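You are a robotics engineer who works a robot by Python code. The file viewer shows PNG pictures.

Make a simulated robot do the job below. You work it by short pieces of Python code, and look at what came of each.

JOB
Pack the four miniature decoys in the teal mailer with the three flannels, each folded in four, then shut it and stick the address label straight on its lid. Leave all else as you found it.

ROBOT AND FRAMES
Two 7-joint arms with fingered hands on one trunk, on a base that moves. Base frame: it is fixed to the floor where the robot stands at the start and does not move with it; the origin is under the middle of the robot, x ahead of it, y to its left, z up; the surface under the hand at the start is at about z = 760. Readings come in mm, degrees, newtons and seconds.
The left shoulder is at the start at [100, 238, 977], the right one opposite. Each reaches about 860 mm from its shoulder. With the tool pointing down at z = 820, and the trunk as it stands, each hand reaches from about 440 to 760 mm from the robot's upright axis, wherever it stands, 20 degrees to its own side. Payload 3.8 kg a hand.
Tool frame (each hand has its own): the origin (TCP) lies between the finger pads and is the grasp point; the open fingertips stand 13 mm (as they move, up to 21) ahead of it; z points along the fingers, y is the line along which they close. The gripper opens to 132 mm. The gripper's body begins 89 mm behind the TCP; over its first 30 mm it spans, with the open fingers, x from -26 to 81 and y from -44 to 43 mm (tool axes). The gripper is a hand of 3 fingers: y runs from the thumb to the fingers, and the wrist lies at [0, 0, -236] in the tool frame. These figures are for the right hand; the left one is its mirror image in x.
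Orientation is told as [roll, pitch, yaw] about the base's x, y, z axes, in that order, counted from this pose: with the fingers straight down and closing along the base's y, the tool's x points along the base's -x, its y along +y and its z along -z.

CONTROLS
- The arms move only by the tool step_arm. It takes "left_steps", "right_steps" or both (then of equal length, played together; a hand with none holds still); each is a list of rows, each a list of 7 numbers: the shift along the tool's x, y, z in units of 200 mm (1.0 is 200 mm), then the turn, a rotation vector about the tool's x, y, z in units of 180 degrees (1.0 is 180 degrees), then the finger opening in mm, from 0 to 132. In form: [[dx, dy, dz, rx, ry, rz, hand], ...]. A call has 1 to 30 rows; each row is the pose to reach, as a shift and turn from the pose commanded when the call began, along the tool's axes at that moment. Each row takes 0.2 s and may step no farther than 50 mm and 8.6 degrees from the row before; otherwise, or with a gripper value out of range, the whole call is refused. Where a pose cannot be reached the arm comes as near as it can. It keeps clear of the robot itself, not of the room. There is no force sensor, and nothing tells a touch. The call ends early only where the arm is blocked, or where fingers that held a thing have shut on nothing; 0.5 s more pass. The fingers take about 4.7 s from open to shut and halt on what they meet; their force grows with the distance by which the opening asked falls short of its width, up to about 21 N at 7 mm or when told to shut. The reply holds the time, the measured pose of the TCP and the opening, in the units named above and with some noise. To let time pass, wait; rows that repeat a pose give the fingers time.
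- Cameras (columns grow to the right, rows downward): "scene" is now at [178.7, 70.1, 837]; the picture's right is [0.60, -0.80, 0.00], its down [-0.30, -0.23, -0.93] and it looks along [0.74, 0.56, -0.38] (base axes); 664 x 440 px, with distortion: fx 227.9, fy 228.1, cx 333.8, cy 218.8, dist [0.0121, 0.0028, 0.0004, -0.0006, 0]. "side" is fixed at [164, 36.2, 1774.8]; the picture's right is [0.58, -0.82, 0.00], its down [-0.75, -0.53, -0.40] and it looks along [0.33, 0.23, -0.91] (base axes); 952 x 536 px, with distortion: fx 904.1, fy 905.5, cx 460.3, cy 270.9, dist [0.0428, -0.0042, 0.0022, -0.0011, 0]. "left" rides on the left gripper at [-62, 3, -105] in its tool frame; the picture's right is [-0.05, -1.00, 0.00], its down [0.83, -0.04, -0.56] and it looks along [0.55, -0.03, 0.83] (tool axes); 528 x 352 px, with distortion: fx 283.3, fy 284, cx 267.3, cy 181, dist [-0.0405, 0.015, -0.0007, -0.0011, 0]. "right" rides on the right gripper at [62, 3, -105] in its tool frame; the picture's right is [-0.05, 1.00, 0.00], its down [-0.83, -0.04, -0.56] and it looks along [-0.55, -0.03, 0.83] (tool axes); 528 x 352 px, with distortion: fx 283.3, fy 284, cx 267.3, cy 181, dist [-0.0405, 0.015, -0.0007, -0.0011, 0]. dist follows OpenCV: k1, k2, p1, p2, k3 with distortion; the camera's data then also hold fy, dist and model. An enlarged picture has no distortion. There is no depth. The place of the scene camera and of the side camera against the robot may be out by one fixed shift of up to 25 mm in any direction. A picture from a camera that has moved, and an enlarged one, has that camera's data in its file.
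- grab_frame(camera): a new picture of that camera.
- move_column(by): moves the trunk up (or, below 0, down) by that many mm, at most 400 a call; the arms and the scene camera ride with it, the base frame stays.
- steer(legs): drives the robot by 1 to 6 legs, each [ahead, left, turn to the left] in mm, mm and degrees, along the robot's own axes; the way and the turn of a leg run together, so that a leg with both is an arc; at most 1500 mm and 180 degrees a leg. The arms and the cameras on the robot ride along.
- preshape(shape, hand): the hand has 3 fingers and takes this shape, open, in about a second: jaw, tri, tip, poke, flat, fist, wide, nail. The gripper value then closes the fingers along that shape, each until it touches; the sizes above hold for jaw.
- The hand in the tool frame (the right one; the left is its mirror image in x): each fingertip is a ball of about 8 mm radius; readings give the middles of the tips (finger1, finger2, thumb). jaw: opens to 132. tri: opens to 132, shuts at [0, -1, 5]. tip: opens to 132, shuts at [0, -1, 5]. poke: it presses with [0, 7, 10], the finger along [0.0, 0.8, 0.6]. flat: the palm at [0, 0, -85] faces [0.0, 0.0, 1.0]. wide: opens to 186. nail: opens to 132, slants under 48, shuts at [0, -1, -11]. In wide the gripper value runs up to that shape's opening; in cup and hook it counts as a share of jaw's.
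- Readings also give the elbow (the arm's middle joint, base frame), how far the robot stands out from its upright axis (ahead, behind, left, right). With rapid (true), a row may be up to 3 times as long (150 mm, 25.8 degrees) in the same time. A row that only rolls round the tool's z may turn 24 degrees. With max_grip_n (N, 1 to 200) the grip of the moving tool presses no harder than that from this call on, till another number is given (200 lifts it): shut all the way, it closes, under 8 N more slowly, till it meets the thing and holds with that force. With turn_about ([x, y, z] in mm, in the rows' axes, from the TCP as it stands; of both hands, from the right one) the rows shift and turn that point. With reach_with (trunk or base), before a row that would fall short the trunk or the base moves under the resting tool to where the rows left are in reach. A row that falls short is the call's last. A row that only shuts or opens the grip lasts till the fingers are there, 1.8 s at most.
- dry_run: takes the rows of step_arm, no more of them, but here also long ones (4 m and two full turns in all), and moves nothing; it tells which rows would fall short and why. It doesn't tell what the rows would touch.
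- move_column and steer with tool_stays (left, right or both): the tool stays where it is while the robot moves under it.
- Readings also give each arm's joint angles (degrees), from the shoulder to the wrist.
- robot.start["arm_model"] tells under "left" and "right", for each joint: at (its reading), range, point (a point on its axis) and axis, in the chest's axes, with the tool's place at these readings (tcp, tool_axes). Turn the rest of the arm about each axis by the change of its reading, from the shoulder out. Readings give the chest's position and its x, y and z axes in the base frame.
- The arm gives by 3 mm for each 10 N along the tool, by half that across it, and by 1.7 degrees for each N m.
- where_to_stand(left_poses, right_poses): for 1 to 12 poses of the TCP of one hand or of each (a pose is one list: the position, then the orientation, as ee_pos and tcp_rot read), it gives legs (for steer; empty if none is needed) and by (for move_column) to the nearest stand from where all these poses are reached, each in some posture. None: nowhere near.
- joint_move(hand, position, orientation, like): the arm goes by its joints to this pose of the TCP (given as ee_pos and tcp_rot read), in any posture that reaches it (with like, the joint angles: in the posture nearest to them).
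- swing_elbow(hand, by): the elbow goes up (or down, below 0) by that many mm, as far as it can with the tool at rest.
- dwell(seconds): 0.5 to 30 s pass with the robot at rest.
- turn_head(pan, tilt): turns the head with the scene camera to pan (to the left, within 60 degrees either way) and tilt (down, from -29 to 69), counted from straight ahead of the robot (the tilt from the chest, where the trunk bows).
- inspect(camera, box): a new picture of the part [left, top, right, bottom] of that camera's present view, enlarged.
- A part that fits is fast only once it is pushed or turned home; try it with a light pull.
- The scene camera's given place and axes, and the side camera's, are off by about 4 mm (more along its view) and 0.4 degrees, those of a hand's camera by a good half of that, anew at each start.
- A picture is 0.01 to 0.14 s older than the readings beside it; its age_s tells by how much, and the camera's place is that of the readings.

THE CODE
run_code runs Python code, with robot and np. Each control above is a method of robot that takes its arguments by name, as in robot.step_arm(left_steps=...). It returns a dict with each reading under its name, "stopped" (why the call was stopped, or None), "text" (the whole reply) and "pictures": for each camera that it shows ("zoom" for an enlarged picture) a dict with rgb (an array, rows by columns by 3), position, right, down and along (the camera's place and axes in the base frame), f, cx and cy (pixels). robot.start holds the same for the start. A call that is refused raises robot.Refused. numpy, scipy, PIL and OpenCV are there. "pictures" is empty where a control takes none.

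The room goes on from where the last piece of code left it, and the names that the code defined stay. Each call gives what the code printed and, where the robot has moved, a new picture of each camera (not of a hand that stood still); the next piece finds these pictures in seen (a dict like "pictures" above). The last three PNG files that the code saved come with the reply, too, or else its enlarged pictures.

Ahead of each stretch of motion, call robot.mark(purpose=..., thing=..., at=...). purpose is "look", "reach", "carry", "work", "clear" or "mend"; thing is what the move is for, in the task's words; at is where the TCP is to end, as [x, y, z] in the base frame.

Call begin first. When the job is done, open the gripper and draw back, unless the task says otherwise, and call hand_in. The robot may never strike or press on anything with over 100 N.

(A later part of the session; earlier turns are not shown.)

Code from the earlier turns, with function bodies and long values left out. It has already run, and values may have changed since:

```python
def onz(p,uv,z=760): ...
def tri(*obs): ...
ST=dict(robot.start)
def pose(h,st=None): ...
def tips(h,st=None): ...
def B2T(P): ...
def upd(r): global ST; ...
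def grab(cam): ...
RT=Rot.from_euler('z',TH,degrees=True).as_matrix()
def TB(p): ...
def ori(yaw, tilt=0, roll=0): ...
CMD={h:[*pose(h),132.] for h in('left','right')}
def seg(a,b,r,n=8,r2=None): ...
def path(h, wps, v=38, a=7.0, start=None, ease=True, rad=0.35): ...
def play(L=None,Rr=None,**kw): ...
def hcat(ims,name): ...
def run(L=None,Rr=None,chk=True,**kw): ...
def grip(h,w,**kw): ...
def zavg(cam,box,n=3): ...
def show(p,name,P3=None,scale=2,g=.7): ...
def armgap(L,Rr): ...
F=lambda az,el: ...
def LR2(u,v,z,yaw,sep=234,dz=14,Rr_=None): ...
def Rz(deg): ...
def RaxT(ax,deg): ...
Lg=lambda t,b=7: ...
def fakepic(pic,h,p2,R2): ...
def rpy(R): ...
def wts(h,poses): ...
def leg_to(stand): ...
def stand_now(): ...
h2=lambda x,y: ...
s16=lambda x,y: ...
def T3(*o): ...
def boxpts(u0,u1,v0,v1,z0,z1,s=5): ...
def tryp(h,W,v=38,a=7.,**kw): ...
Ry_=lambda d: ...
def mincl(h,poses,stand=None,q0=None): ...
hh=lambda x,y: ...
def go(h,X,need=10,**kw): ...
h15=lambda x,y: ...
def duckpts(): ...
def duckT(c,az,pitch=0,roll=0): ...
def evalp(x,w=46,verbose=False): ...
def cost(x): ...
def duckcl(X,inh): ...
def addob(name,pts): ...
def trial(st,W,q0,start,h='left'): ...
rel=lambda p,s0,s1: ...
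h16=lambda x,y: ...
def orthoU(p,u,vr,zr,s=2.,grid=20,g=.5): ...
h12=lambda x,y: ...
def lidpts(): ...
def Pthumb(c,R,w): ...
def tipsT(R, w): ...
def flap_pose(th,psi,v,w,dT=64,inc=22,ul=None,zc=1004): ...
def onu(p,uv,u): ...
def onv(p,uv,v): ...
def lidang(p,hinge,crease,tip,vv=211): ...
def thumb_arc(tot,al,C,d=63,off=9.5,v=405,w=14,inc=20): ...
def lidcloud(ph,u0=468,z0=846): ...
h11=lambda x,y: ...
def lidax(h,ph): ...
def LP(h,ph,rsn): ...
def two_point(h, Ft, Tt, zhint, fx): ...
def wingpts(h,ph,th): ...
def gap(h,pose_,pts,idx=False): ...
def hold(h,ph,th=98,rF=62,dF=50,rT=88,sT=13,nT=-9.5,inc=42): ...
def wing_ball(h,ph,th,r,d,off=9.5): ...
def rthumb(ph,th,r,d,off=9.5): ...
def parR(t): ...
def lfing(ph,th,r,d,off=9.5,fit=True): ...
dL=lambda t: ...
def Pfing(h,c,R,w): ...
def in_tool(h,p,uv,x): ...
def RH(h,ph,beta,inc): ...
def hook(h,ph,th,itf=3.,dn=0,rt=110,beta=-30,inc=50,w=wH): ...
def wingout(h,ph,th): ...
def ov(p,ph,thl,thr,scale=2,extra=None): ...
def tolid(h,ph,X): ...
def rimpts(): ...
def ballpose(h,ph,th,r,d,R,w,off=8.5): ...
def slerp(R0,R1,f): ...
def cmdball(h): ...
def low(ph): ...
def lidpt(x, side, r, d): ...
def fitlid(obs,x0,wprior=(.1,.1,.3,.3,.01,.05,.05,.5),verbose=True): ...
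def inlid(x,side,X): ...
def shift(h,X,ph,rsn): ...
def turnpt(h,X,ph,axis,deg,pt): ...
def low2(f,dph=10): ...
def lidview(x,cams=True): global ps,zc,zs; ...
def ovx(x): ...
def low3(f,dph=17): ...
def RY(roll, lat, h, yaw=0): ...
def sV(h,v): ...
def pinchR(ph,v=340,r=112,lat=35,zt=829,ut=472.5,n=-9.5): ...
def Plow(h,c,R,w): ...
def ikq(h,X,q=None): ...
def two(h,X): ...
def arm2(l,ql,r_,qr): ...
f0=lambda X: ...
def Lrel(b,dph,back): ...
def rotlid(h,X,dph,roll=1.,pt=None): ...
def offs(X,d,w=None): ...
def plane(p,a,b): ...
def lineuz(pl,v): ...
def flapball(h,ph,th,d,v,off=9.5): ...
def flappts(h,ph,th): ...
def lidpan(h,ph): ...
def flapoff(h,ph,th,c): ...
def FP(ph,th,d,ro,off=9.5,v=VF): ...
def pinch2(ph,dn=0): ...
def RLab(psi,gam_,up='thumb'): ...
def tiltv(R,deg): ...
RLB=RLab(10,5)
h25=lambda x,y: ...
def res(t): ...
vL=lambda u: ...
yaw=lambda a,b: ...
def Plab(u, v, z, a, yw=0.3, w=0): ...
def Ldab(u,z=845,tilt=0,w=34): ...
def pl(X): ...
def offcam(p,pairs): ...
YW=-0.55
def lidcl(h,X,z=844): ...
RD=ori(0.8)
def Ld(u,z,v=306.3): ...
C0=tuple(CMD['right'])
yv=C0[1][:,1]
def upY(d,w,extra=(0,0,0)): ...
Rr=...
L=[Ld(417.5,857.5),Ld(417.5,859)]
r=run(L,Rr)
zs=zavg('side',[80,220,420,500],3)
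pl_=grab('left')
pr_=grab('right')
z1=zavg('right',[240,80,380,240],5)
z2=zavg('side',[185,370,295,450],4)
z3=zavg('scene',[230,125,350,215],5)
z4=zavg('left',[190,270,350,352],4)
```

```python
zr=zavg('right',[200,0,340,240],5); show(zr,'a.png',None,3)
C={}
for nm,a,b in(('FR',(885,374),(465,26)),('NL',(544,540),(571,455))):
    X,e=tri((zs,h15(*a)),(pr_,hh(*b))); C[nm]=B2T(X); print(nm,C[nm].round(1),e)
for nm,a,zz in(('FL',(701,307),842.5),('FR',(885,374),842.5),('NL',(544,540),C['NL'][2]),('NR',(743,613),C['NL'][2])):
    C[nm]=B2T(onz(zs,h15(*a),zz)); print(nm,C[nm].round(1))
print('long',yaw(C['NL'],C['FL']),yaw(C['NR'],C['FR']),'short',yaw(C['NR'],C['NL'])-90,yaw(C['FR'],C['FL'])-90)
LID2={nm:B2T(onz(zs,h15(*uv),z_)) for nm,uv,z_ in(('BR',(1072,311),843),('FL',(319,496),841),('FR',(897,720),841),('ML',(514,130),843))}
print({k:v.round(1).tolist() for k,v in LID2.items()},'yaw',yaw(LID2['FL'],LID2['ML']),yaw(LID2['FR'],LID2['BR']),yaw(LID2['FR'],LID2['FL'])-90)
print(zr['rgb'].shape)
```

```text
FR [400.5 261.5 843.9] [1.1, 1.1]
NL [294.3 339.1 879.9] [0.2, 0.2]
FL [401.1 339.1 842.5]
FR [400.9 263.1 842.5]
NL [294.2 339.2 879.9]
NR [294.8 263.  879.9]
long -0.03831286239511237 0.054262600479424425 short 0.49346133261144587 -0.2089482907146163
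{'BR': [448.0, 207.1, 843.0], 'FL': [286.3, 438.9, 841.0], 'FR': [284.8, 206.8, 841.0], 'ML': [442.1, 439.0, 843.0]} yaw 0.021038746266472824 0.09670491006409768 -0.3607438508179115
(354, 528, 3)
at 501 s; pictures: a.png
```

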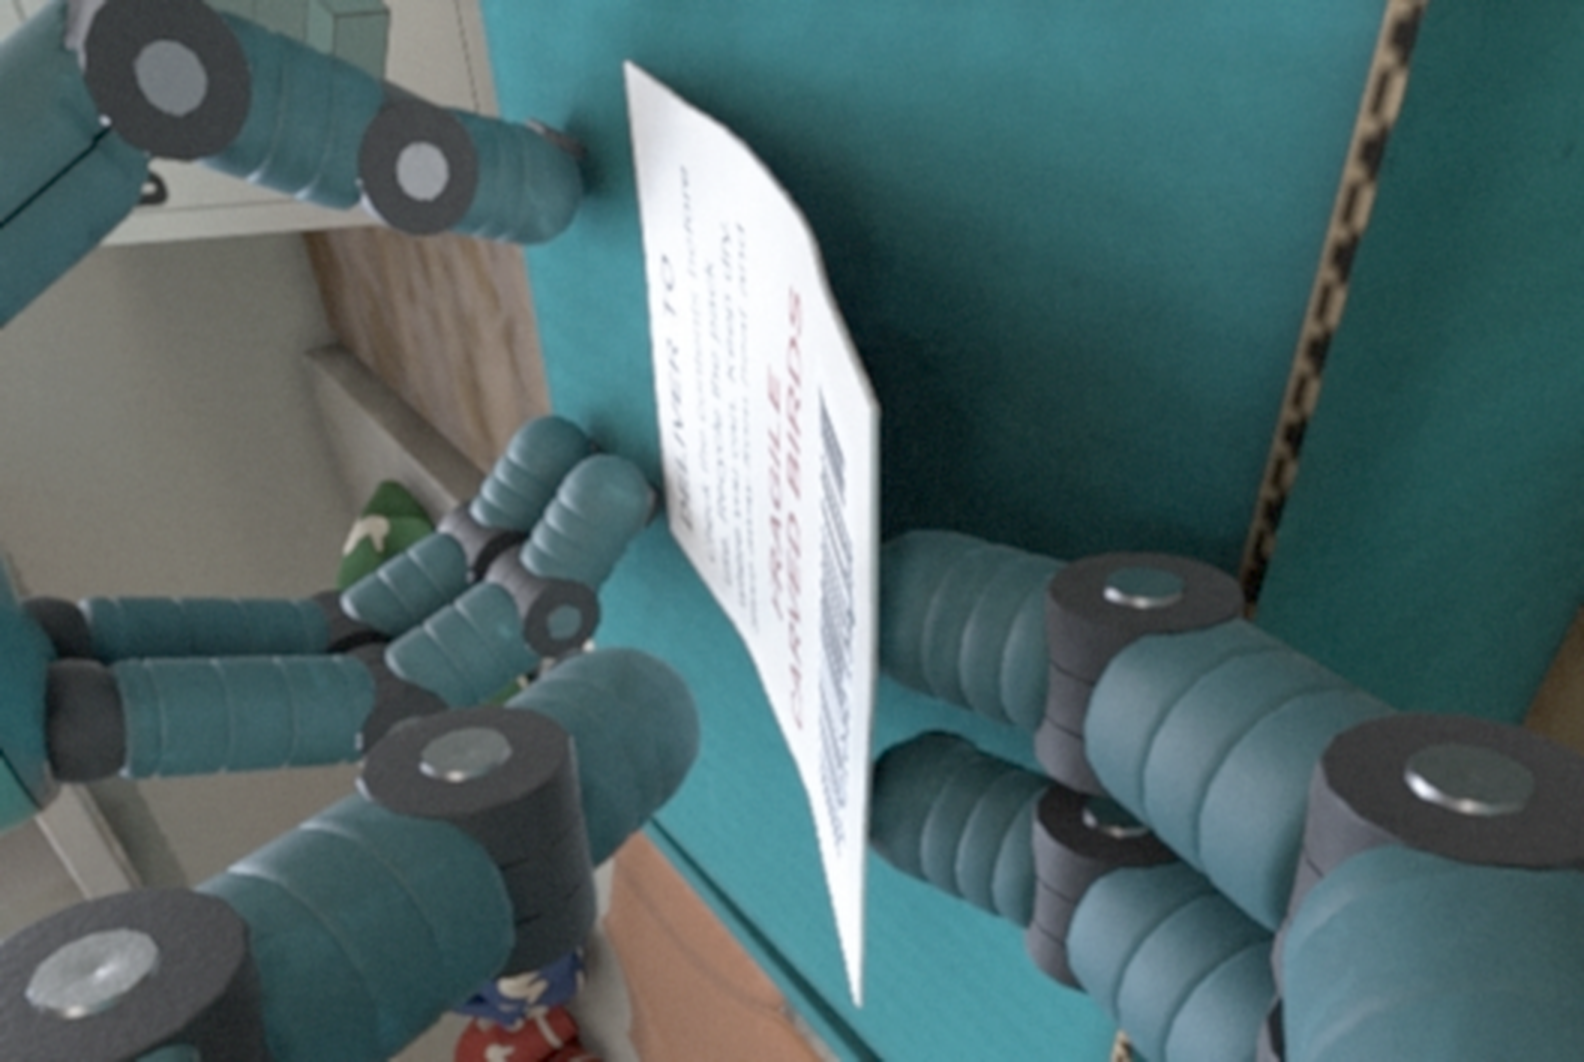

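```python
h3=lambda x,y:(x/3-.5,y/3-.5)
for v_,pts in((339.5,[(672,532),(710,590),(745,640),(778,720),(808,785),(835,895),(859,1005)]),(263.3,[(627,62),(680,98),(722,123),(768,172),(800,208),(818,252),(850,340),(878,405)])):
    Pq=np.array([onv(zr,h3(*p_),v_) for p_ in pts]); print(Pq[:,[0,2]].round(1).tolist(),np.degrees(np.arctan2(np.diff(Pq[:,2]),-np.diff(Pq[:,0]))).round(0))
print(np.round([B2T(t) for t in tips('right')],1),np.round([B2T(t) for t in tips('left')],1))
```

```text
[[405.2, 842.0], [384.0, 846.5], [367.5, 849.7], [346.6, 857.0], [331.5, 861.8], [311.5, 871.3], [295.0, 879.5]] [12. 11. 19. 18. 25. 27.]
[[412.0, 837.6], [388.4, 842.1], [373.9, 844.2], [352.5, 851.1], [339.5, 855.5], [327.1, 861.7], [307.3, 872.1], [295.5, 878.0]] [11.  8. 18. 19. 27. 28. 26.]
[[297.8 285.9 870.9]
 [294.5 309.9 871.6]
 [312.9 298.5 899. ]] [[428.6 331.  858.2]
 [403.8 330.  856.6]
 [416.7 278.2 857.6]]
at 501 s; pictures: none, as the robot has not moved
```

```python
C0=tuple(CMD['right'])
robot.mark(purpose='mend',thing='address label',at=Plab(424-102,307,897,13,YW)[0].tolist())
Rr=[offs(C0,[-1.5,0,0],0),offs(C0,[-4,0,0],0),offs(C0,[-6.5,0,0],0),offs(C0,[-8,0,0],0)]
L=[Ld(417.5,863),Ld(419,872),Ld(421,884,309),Ld(423,893,312)]
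r=play(L,Rr,max_grip_n=9); print(ST['right_fingertips'],ST['t'])
zs=zavg('side',[80,220,420,500],3); pl_=grab('left'); pr_=grab('right')
show(zs,'a.png',None,1.5); show(pl_,'b.png',None,2); show(pr_,'c.png',None,2)
```

```text
left at [421.9 312.  893.2] err [-1.1  0.   0.2] ang 0.2 w 34.1 q [104, 26, -76, 60, -90, 87, -33] elb [ 233.  543. 1146.]
right at [293.5 298.2 887. ] err [0.9 0.6 0.2] ang 0.3 w 1.9 q [40, 19, -48, 133, -16, -96, -126] elb [ 39.  16. 853.]
[[12.3, 13.2, 4.0], [-12.0, 6.5, 4.2], [0.4, -4.3, 2.6]] 502.2
at 502 s; pictures: scene, right, left, side, a.png, b.png, c.png
```

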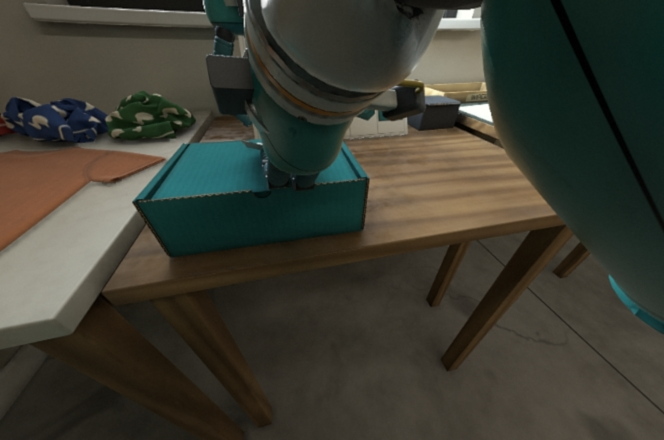

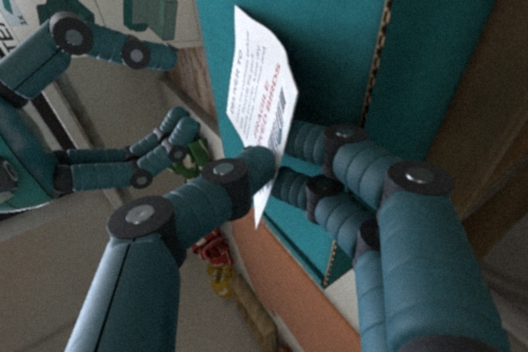

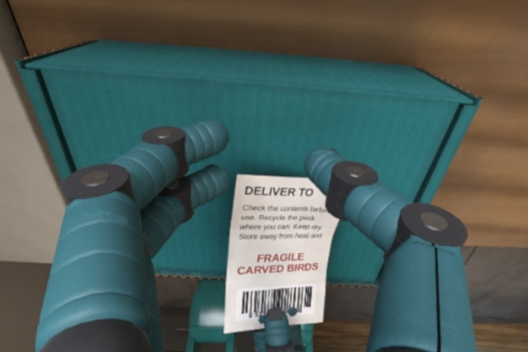

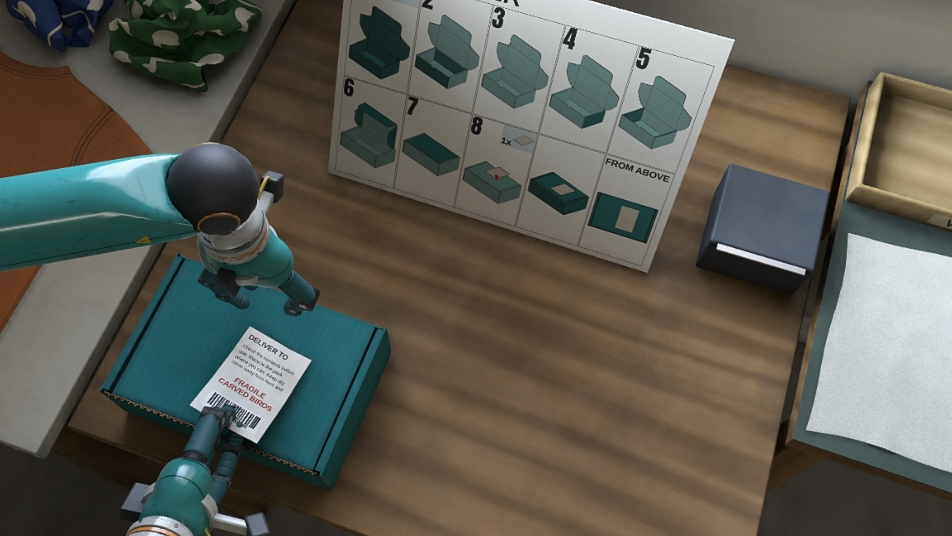

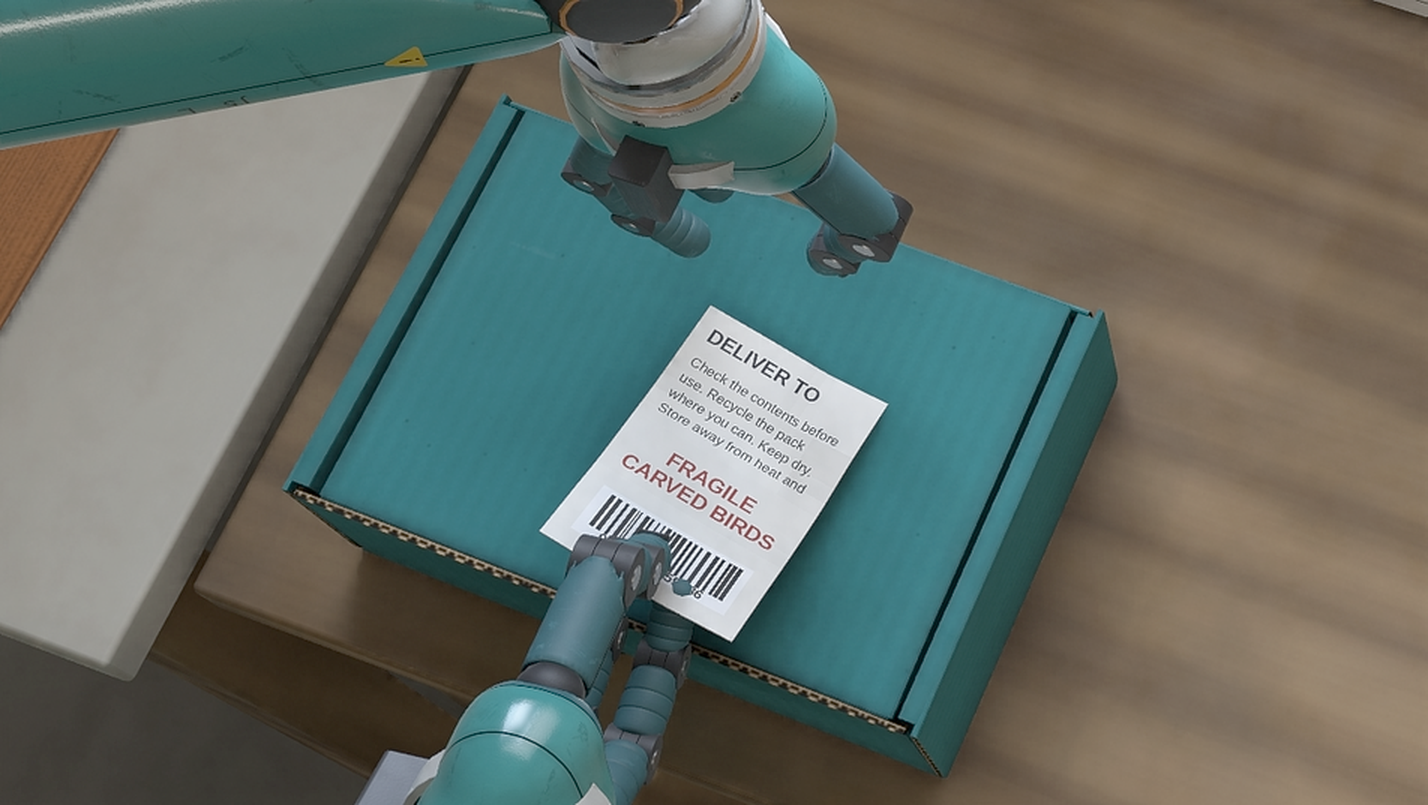

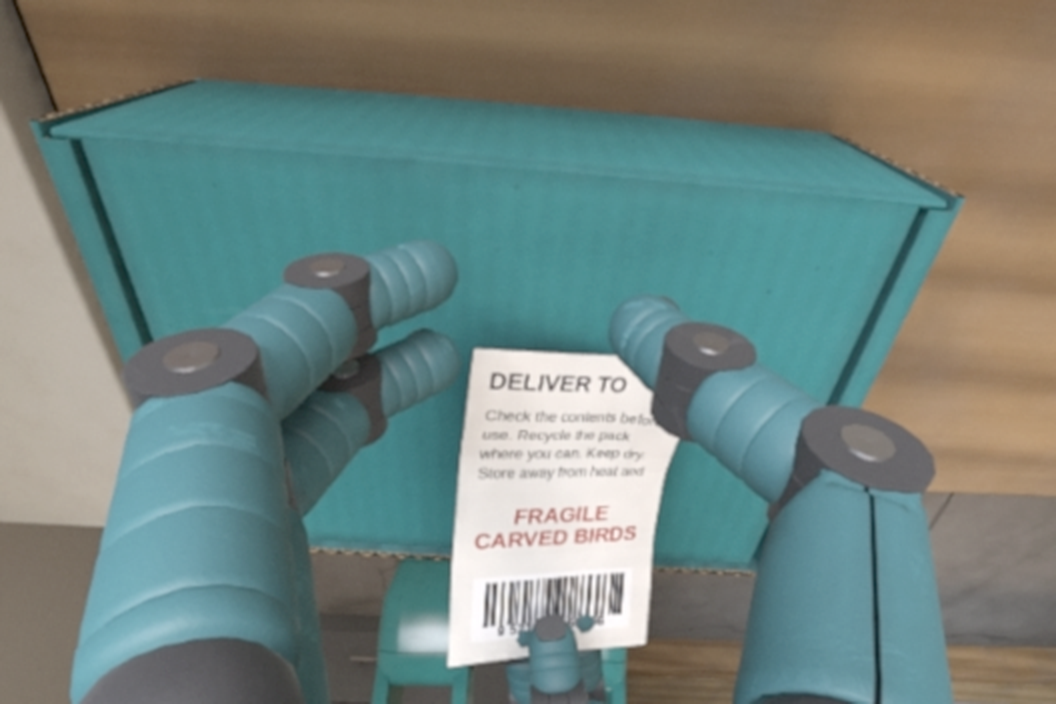

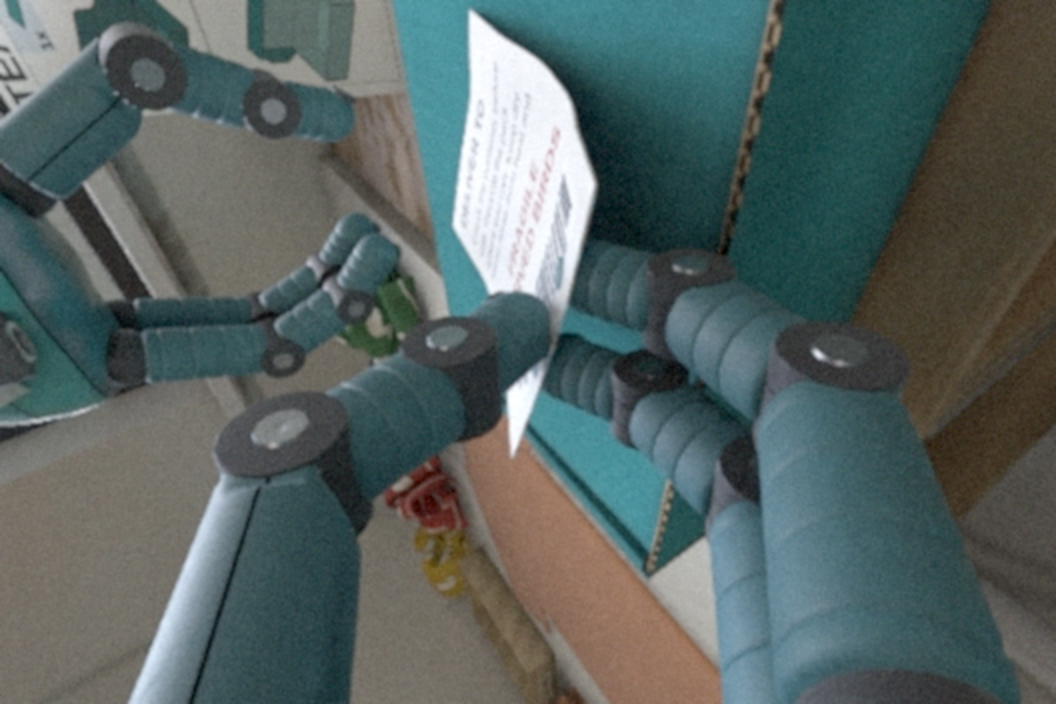

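```python
C={}
for nm,a,b in(('FL',(711,305),(453,228)),('FR',(887,404),(472,10)),('NL',(541,530),(513,458)),('NR',(732,641),(598,181))):
    X,e=tri((zs,h15(*a)),(pr_,hh(*b))); C[nm]=B2T(X); print(nm,C[nm].round(1),e)
for nm,a,b in(('FL',(711,305),(475,349)),('NL',(541,530),(447,666)),('NR',(732,641),(646,643))):
    X,e=tri((zs,h15(*a)),(pl_,hh(*b))); print('side+left',nm,B2T(X).round(1),e)
ax1=(C['NL']-C['NR']); ax2=(C['FL']-C['FR']); print(np.linalg.norm(ax1),np.linalg.norm(ax2),(ax1/np.linalg.norm(ax1)).round(3),(ax2/np.linalg.norm(ax2)).round(3))
pR,RRn,_=CMD['right']; print('axis in tool',(RRn.T@TB(ax1/np.linalg.norm(ax1))).round(3),(RRn.T@TB(ax2/np.linalg.norm(ax2))).round(3))
d=upd(robot.grab_frame(camera='right')); print(ST['right_fingertips'],ST['t'])
```

```text
FL [400.  331.2 855.1] [0.3, 0.3]
FR [390.4 256.6 842.6] [0.9, 0.9]
NL [294.7 336.7 893.7] [0.2, 0.2]
NR [285.3 262.9 876.7] [0.4, 0.4]
side+left FL [398.1 327.9 862.7] [0.7, 0.7]
side+left NL [294.  333.4 900.2] [0.7, 0.7]
side+left NR [284.4 260.6 883.9] [0.6, 0.6]
76.31033482084709 76.19351581850046 [0.124 0.967 0.223] [0.126 0.978 0.164]
axis in tool [-0.955 -0.263  0.138] [-0.961 -0.215  0.175]
[[12.3, 13.2, 4.0], [-12.0, 6.5, 4.2], [0.4, -4.3, 2.6]] 502.2
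at 502 s; pictures: none, as the robot has not moved
```

```python
a_t=RRn.T@TB(ax1/np.linalg.norm(ax1)*.6+ax2/np.linalg.norm(ax2)*.4); a_t/=np.linalg.norm(a_t)
f_t=RLB.T@TB([1,0,0]); f_t-=a_t*(a_t@f_t); f_t/=np.linalg.norm(f_t)
NE=RRn.T@(TB((C['NL']+C['NR'])/2-[0.5,1,0])-pose('right')[0]); print(NE.round(1),a_t.round(3),f_t.round(3))
def Plab(u,v,z,a,yw=0.,w=0):
    t=np.radians(a); M=Rz(yw)@np.c_[[np.cos(t),0,-np.sin(t)],[0,1,0],[np.sin(t),0,np.cos(t)]]
    R=RT@M@np.c_[f_t,a_t,np.cross(f_t,a_t)].T; return (TB([u,v,z])-R@NE,R,w)
UF=424; VL=307
W=[Plab(293,301,899,20),Plab(UF-102,VL,903,13)]
Rr=path('right',W,v=9,a=4); print(len(Rr),[lidcl('right',x) for x in Rr]); armgap([tuple(CMD['left'])]*len(Rr),Rr)
robot.mark(purpose='mend',thing='address label',at=Rr[-1][0].tolist())
r=run(None,Rr); print(ST['right_fingertips'])
zs=zavg('side',[80,220,420,500],3); pl_=grab('left'); pr_=grab('right')
show(zs,'a.png',None,1.5); show(pl_,'b.png',None,2); show(pr_,'c.png',None,2)
```

```text
[-1.   3.7 -2.2] [-0.958 -0.244  0.153] [ 0.178 -0.085  0.98 ]
9 [26.1, 29.9, 31.0, 34.8, 34.9, 32.7, 29.8, 28.3, 28.4]
arm gap (69, 8) pinch distance [131, 130, 129, 127, 123, 115, 107, 101, 99]
right ikerr 0.2 head 82 qend [  46.   24.  -56.  128.  -26.  -87. -131.] {'hbox': (25, 0)}
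right at [325.2 307.7 906.1] err [-0.1  0.5  0.3] ang 0.1 w 1.9 q [45, 24, -56, 128, -26, -87, -131] elb [ 65.  -2. 873.]
[[12.3, 13.2, 4.0], [-12.0, 6.5, 4.2], [0.4, -4.3, 2.6]]
at 505 s; pictures: scene, right, side, a.png, b.png, c.png
```

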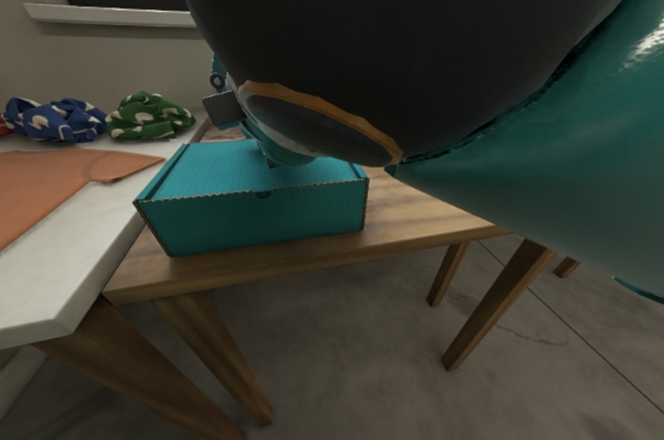

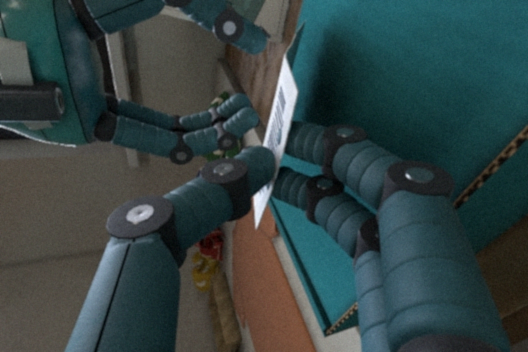

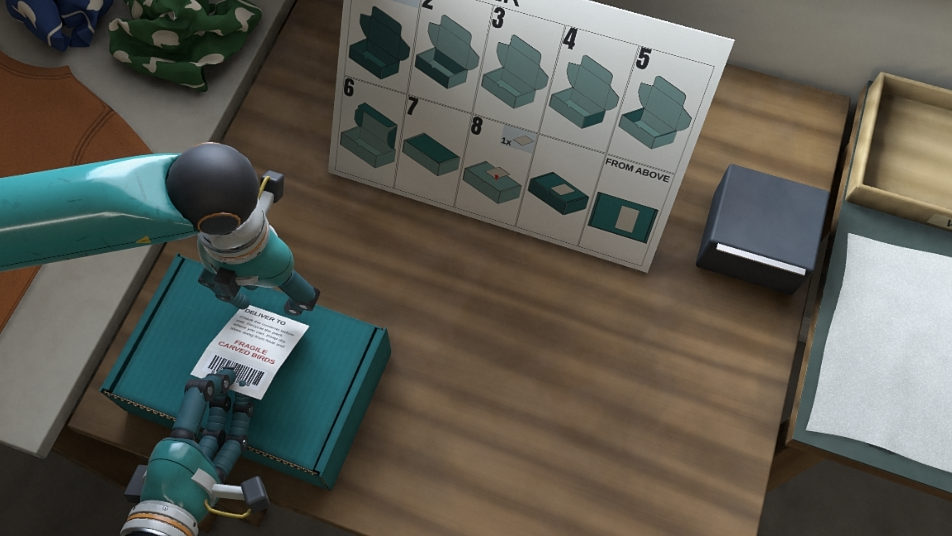

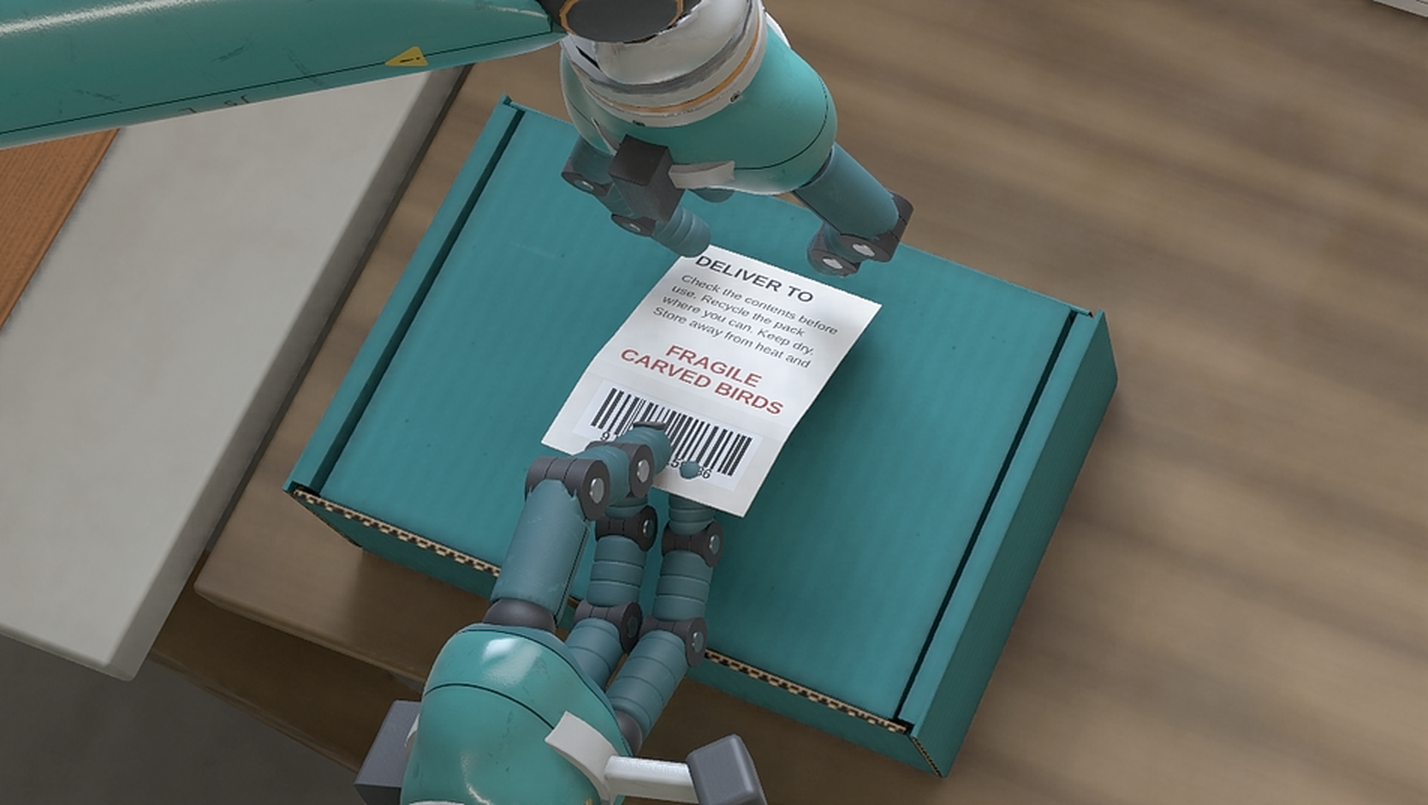

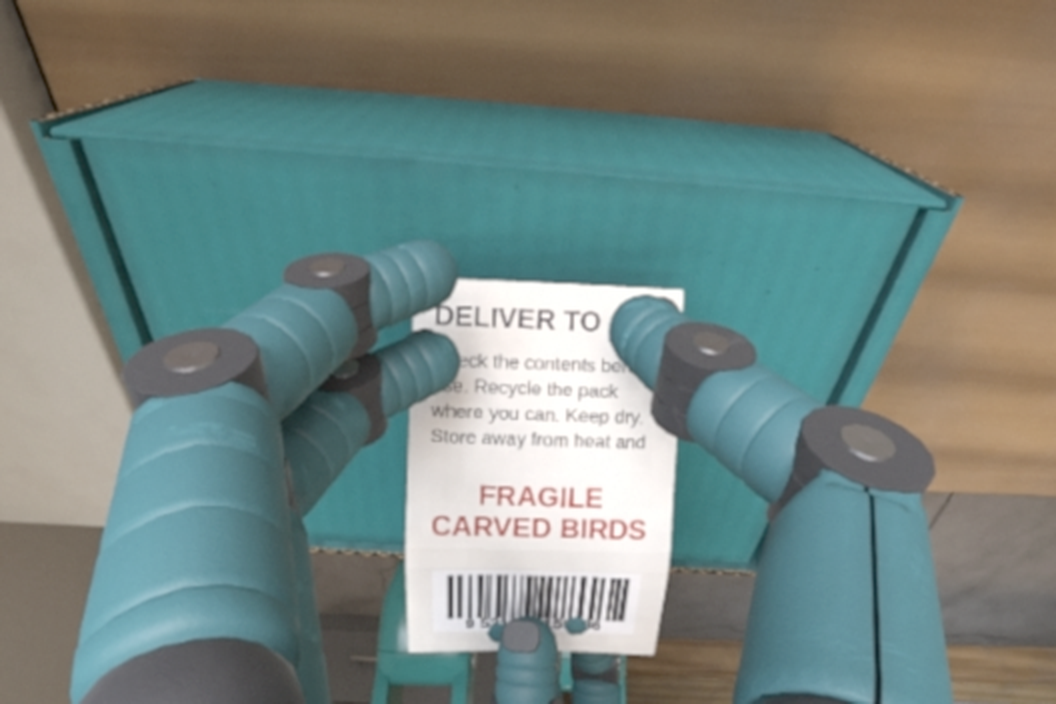

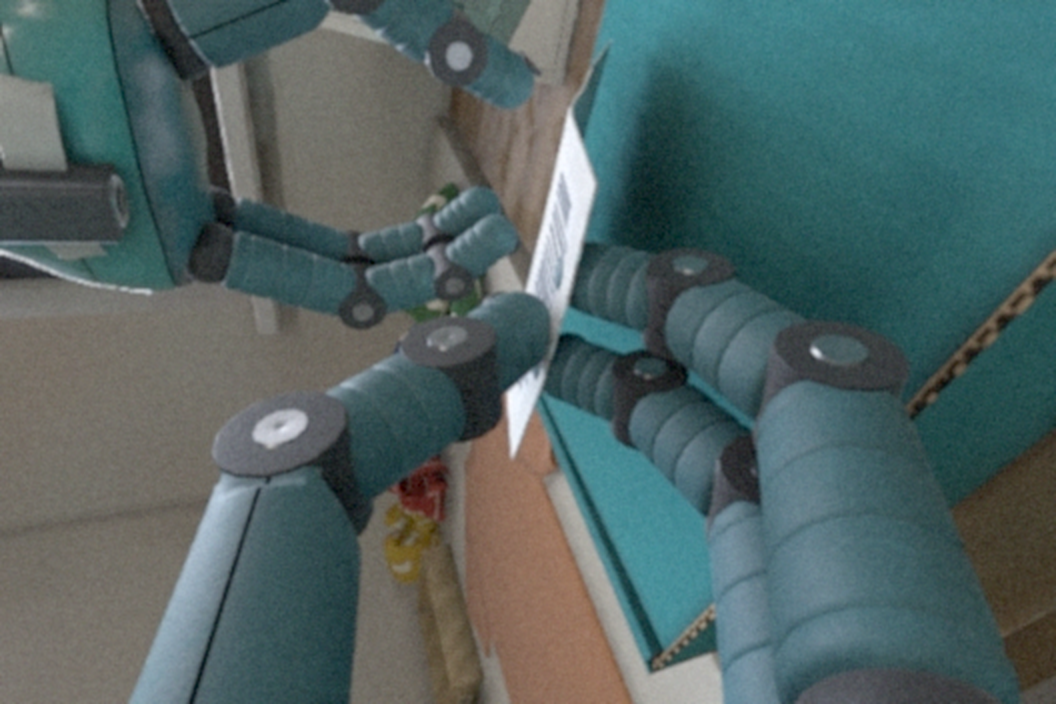

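```python
C={}
for nm,a,b in(('FR',(881,304),(611,40)),('NL',(541,442),(513,458)),('NR',(744,516),(597,183)),('H1R',(790,436),(571,106))):
    X,e=tri((zs,h15(*a)),(pr_,hh(*b))); C[nm]=B2T(X); print(nm,C[nm].round(1),e)
D={}
for nm,a,b in(('FR',(881,304),(684,289)),('NL',(541,442),(408,651)),('NR',(744,516),(657,655))):
    X,e=tri((zs,h15(*a)),(pl_,hh(*b))); D[nm]=B2T(X); print('side+left',nm,D[nm].round(1),e)
for Q in(C,D): 
    a_=Q['NL']-Q['NR']; print('long',yaw(Q['NR'],Q['FR']).round(2),'short',(yaw(Q['NR'],Q['NL'])-90).round(2),'roll',np.degrees(np.arcsin(a_[2]/np.linalg.norm(a_))).round(2))
A,B=B2T(onz(zs,h15(715,246),C['FR'][2])),B2T(onz(zs,h15(881,304),C['FR'][2])); print('far edge yaw',yaw(B,A)-90)
A,B=B2T(onz(pl_,hh(460,279),866)),B2T(onz(pl_,hh(684,289),866)); A2,B2=B2T(onz(pl_,hh(82,140),849)),B2T(onz(pl_,hh(917,209),849)); print('left cam: far edge yaw %.2f, hinge yaw %.2f'%(yaw(B,A)-90,yaw(B2,A2)-90),A2.round(1),B2.round(1))
A,B=B2T(onz(zs,h15(524,111),843)),B2T(onz(zs,h15(1072,311),843)); print('hinge',A.round(1),B.round(1),yaw(B,A)-90)
```

```text
FR [422.6 271.5 853.7] [1.1, 1.1]
NL [321.3 347.  903.9] [0.0, 0.0]
NR [322.1 270.5 902.2] [0.1, 0.1]
H1R [355.1 269.7 894.6] [0.5, 0.5]
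side+left FR [420.6 270.4 860.8] [0.1, 0.1]
side+left NL [320.1 343.5 910. ] [0.9, 0.9]
side+left NR [321.  267.9 908.9] [0.7, 0.7]
long 0.55 short 0.57 roll 1.21
long 1.45 short 0.67 roll 0.83
far edge yaw 0.336097671757841
left cam: far edge yaw 1.13, hinge yaw -0.79 [447.2 431.3 849. ] [444.1 206.4 849. ]
hinge [450.7 439.1 843. ] [448.  207.1 843. ] -0.6499364318315486
at 505 s; pictures: none, as the robot has not moved
```

```python
Rc_=CMD['right'][1]
a_t=Rc_.T@TB([-np.sin(np.radians(.6)),1,np.sin(np.radians(1.0))]); a_t/=np.linalg.norm(a_t); f_t-=a_t*(a_t@f_t); f_t/=np.linalg.norm(f_t)
NE=Rc_.T@(TB([321.7,308.7,903])-CMD['right'][0])
def lidcl2(X,ys=(13.2,6.5),z=844):
    p,R,w=X; m=1e9
    for x,yt in zip((12,-12),ys):
        yd=25+(yt-8.5)*.76; yk=41+(yt-8.5)*.47
        S=np.vstack([seg(np.array([x,yk,-41.]),np.array([x,yd,-11.]),11.5,6,10),seg(np.array([x,yd,-11.]),np.array([x,yt,5.]),10.5,4,9.5)]); T=B2T(p+S[:,:3]@R.T); k=T[:,0]>281-S[:,3]*.7
        if k.any(): m=min(m,(T[k,2]-S[k,3]).min()-z)
    return round(float(m),1)
YW=-0.35; VL=308
W=[Plab(UF-101.2,VL,896,14,YW),Plab(UF-100.8,VL,892,15,YW),Plab(UF-105,VL,884,22.5,YW),Plab(UF-106.3,VL,877.5,31,YW)]
Rr=path('right',W,v=6,a=3); print(len(Rr),[lidcl2(x) for x in Rr],'open',lidcl2(Rr[-1],(15,15)))
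RD=ori(0.0)
def Ld(u,z,v=304): return (TB([u,v,z]),RD,34)
L0=tuple(CMD['left']); Lw=path('left',[Ld(403,880),Ld(402,869)],v=8,a=4)
L=[L0]*(len(Rr)-2)+Lw+[Ld(402,864.5),Ld(402,861.5),Ld(402,859.5)]; n=len(L); armgap(L,Rr+[Rr[-1]]*(n-len(Rr)))
if min(lidcl2(x) for x in Rr)>3:
    robot.mark(purpose='mend',thing='address label',at=Rr[-1][0].tolist())
    r=run(L,Rr); print(ST['right_fingertips'])
    zs=zavg('side',[80,220,420,500],3); pl_=grab('left'); pr_=grab('right')
    show(zs,'a.png',None,1.5); show(pl_,'b.png',None,2); show(pr_,'c.png',None,2)
```

```text
9 [23.9, 18.1, 16.6, 15.8, 15.0, 13.4, 12.0, 11.0, 10.5] open 6.6
arm gap (40, 15) pinch distance [98, 97, 97, 99, 100, 101, 101, 98, 92, 86, 81, 81, 81, 81, 82, 82]
left ikerr 0.1 head 276 qend [101.  26. -78.  65. -92.  84. -29.] {'hbox': (42, 15), 'hblack': (29, 15)}
right ikerr 0.1 head 99 qend [  48.   19.  -47.  126.   -7.  -98. -136.] {'hbox': (11, 7)}
left at [401.3 303.3 862.8] err [-0.7 -0.7  3.3] ang 0.3 w 34.2 q [102, 26, -78, 66, -92, 84, -29] elb [ 232.  548. 1130.]
right at [321.5 307.3 879.2] err [-0.6  0.7  0.1] ang 0.1 w 0.6 q [48, 19, -47, 126, -6, -98, -136] elb [ 80.  23. 877.]
[[12.3, 13.2, 4.0], [-12.0, 6.5, 4.2], [0.4, -4.3, 2.6]]
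at 509 s; pictures: scene, right, left, side, a.png, b.png, c.png
```

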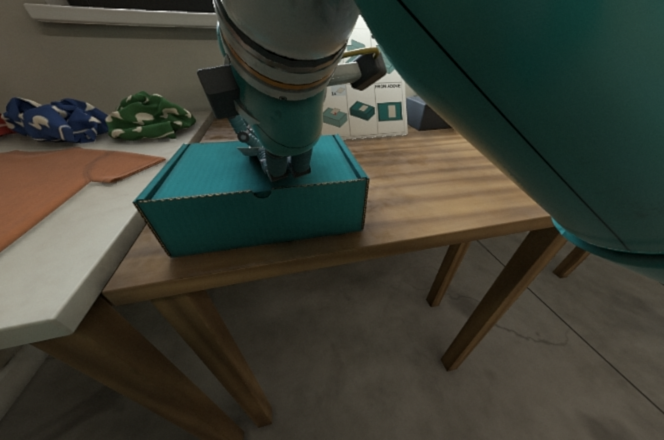

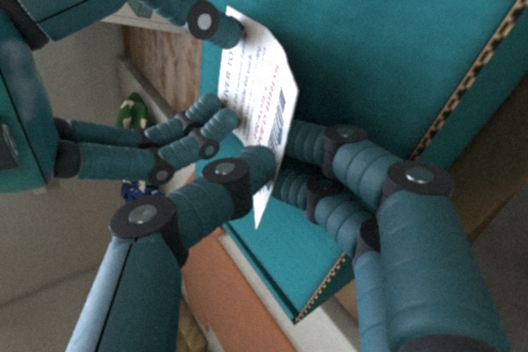

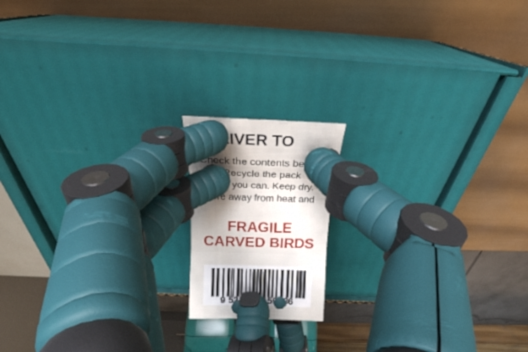

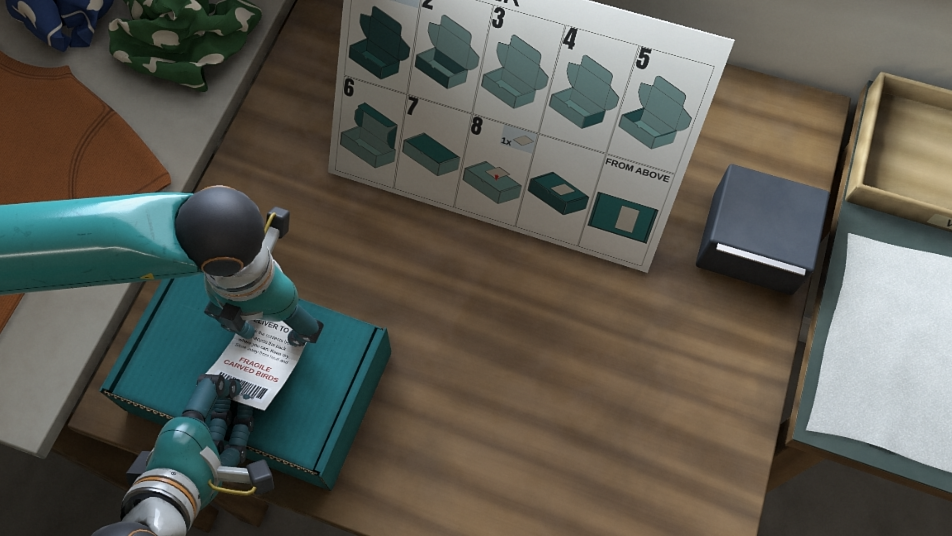

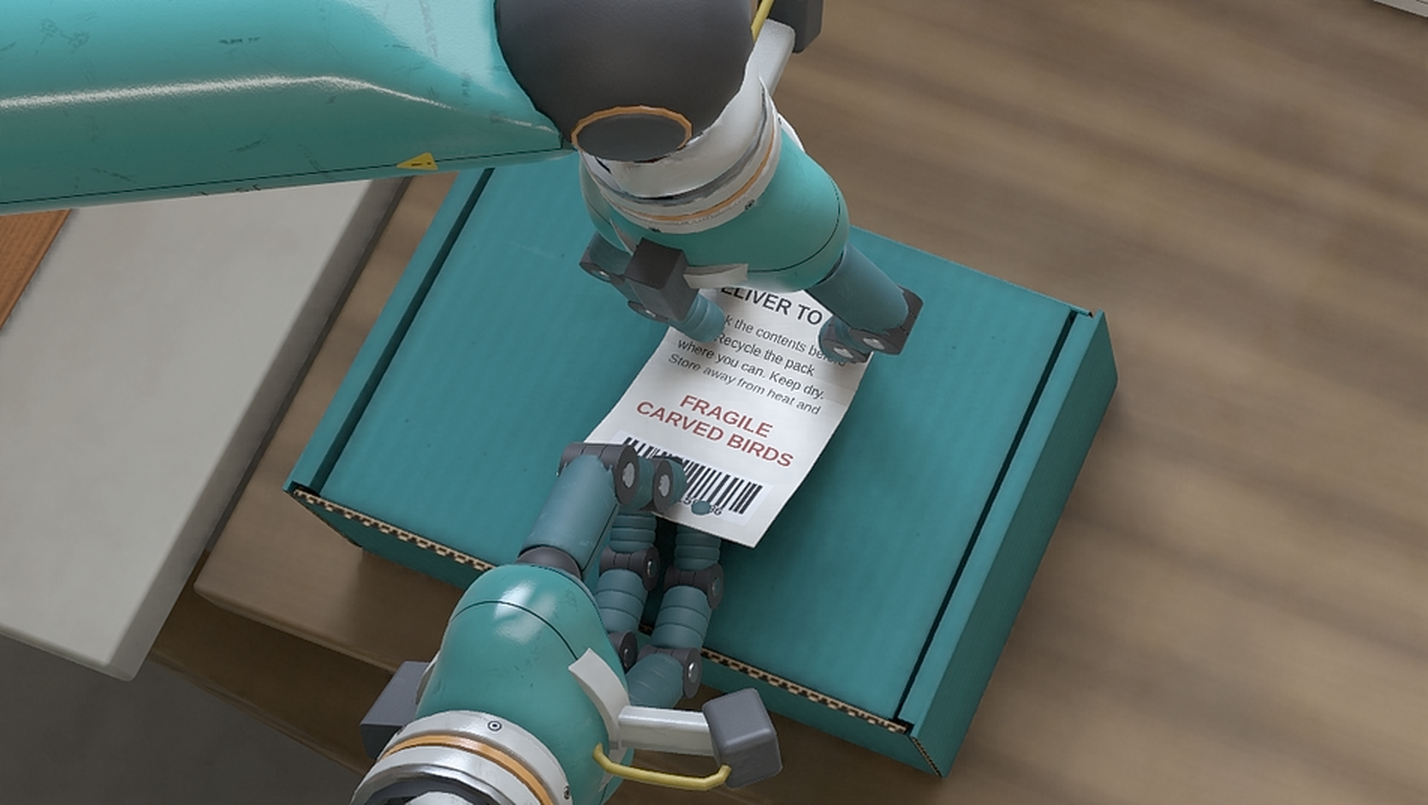

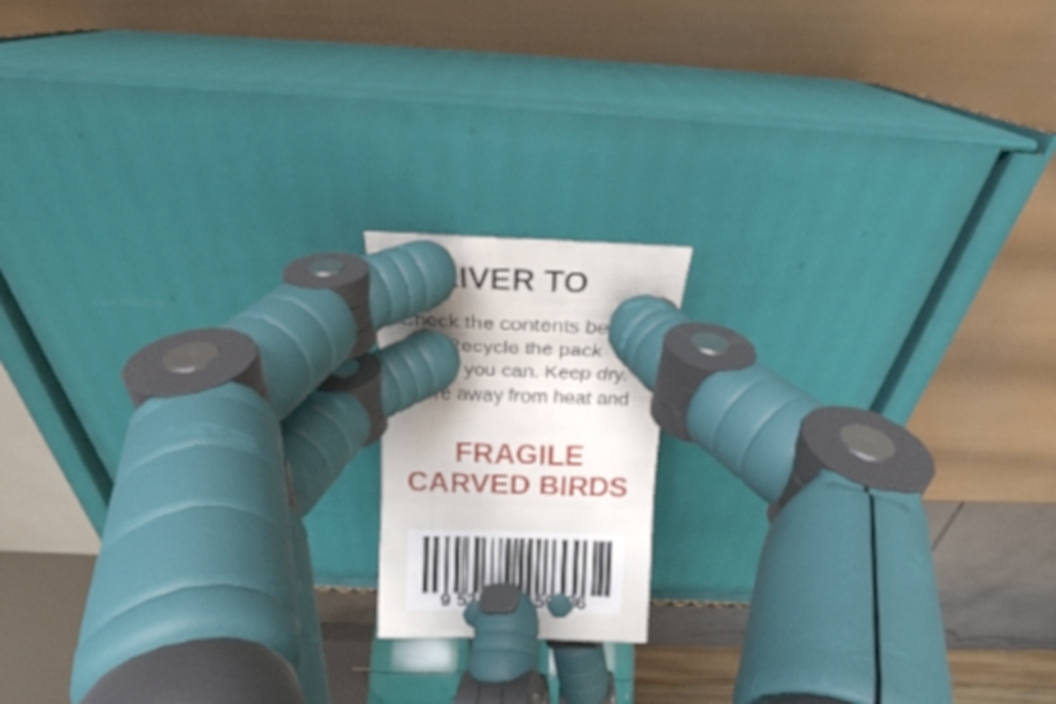

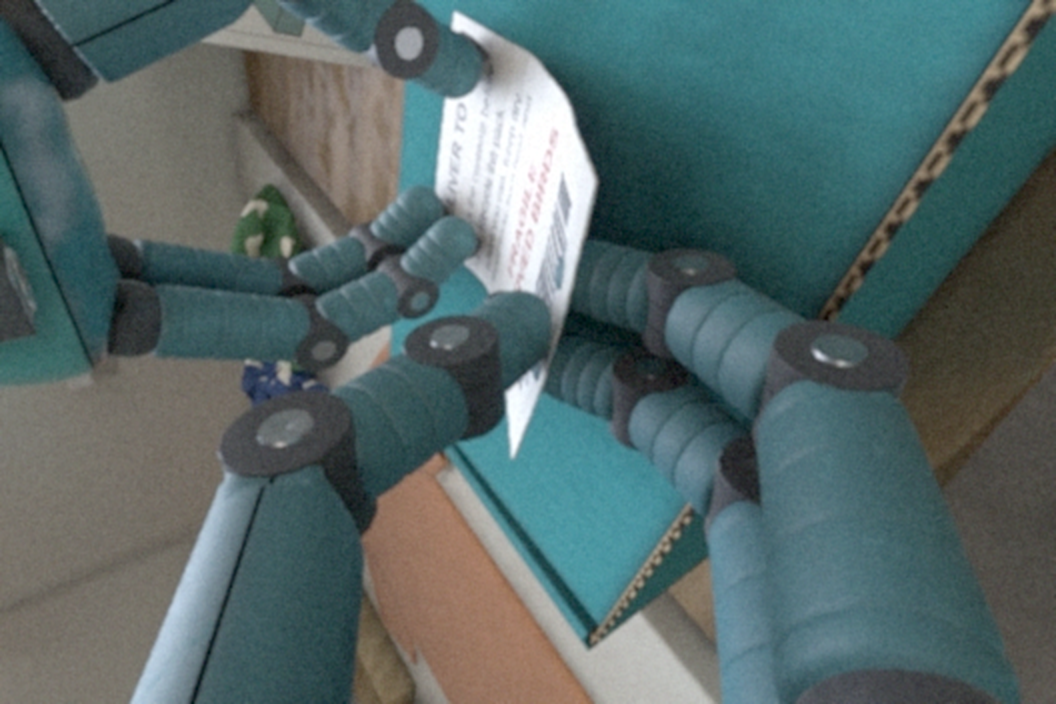

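```python
A,B=B2T(onz(pl_,hh(364,231),849)),B2T(onz(pl_,hh(692,247),849)); A2,B2=B2T(onz(pl_,hh(2,82),849.5)),B2T(onz(pl_,hh(1003,151),849.5)); print('left cam: far edge yaw %.2f, hinge yaw %.2f'%(yaw(B,A)-90,yaw(B2,A2)-90),A.round(1),B.round(1),A2.round(1),B2.round(1))
print('side: right edge',yaw(B2T(onz(zs,h15(753,547),877.5)),B2T(onz(zs,h15(866,368),842.5))))
robot.mark(purpose='clear',thing='address label',at=CMD['right'][0].tolist())
t0=ST['t']; grip('right',15); print('dt',ST['t']-t0)
zs1=zavg('side',[170,320,330,440],3); pr1=grab('right')
show(zs1,'a.png',None,1.2); show(pr1,'c.png',None,2)
```

```text
left cam: far edge yaw -0.02, hinge yaw -0.73 [419.1 342.  849. ] [419.1 267.7 849. ] [446.7 409.9 849.5] [444.1 206.2 849.5]
side: right edge 0.17264944286831693
right grip 19.0 [[12.4, 23.6, 5.9], [-11.9, 18.0, 5.2], [0.4, -16.6, 3.2]] err [-0.7  0.9 -0.1] t 510.2 None
dt 1.6999999999999886
at 510 s; pictures: scene, right, side, a.png, c.png
```

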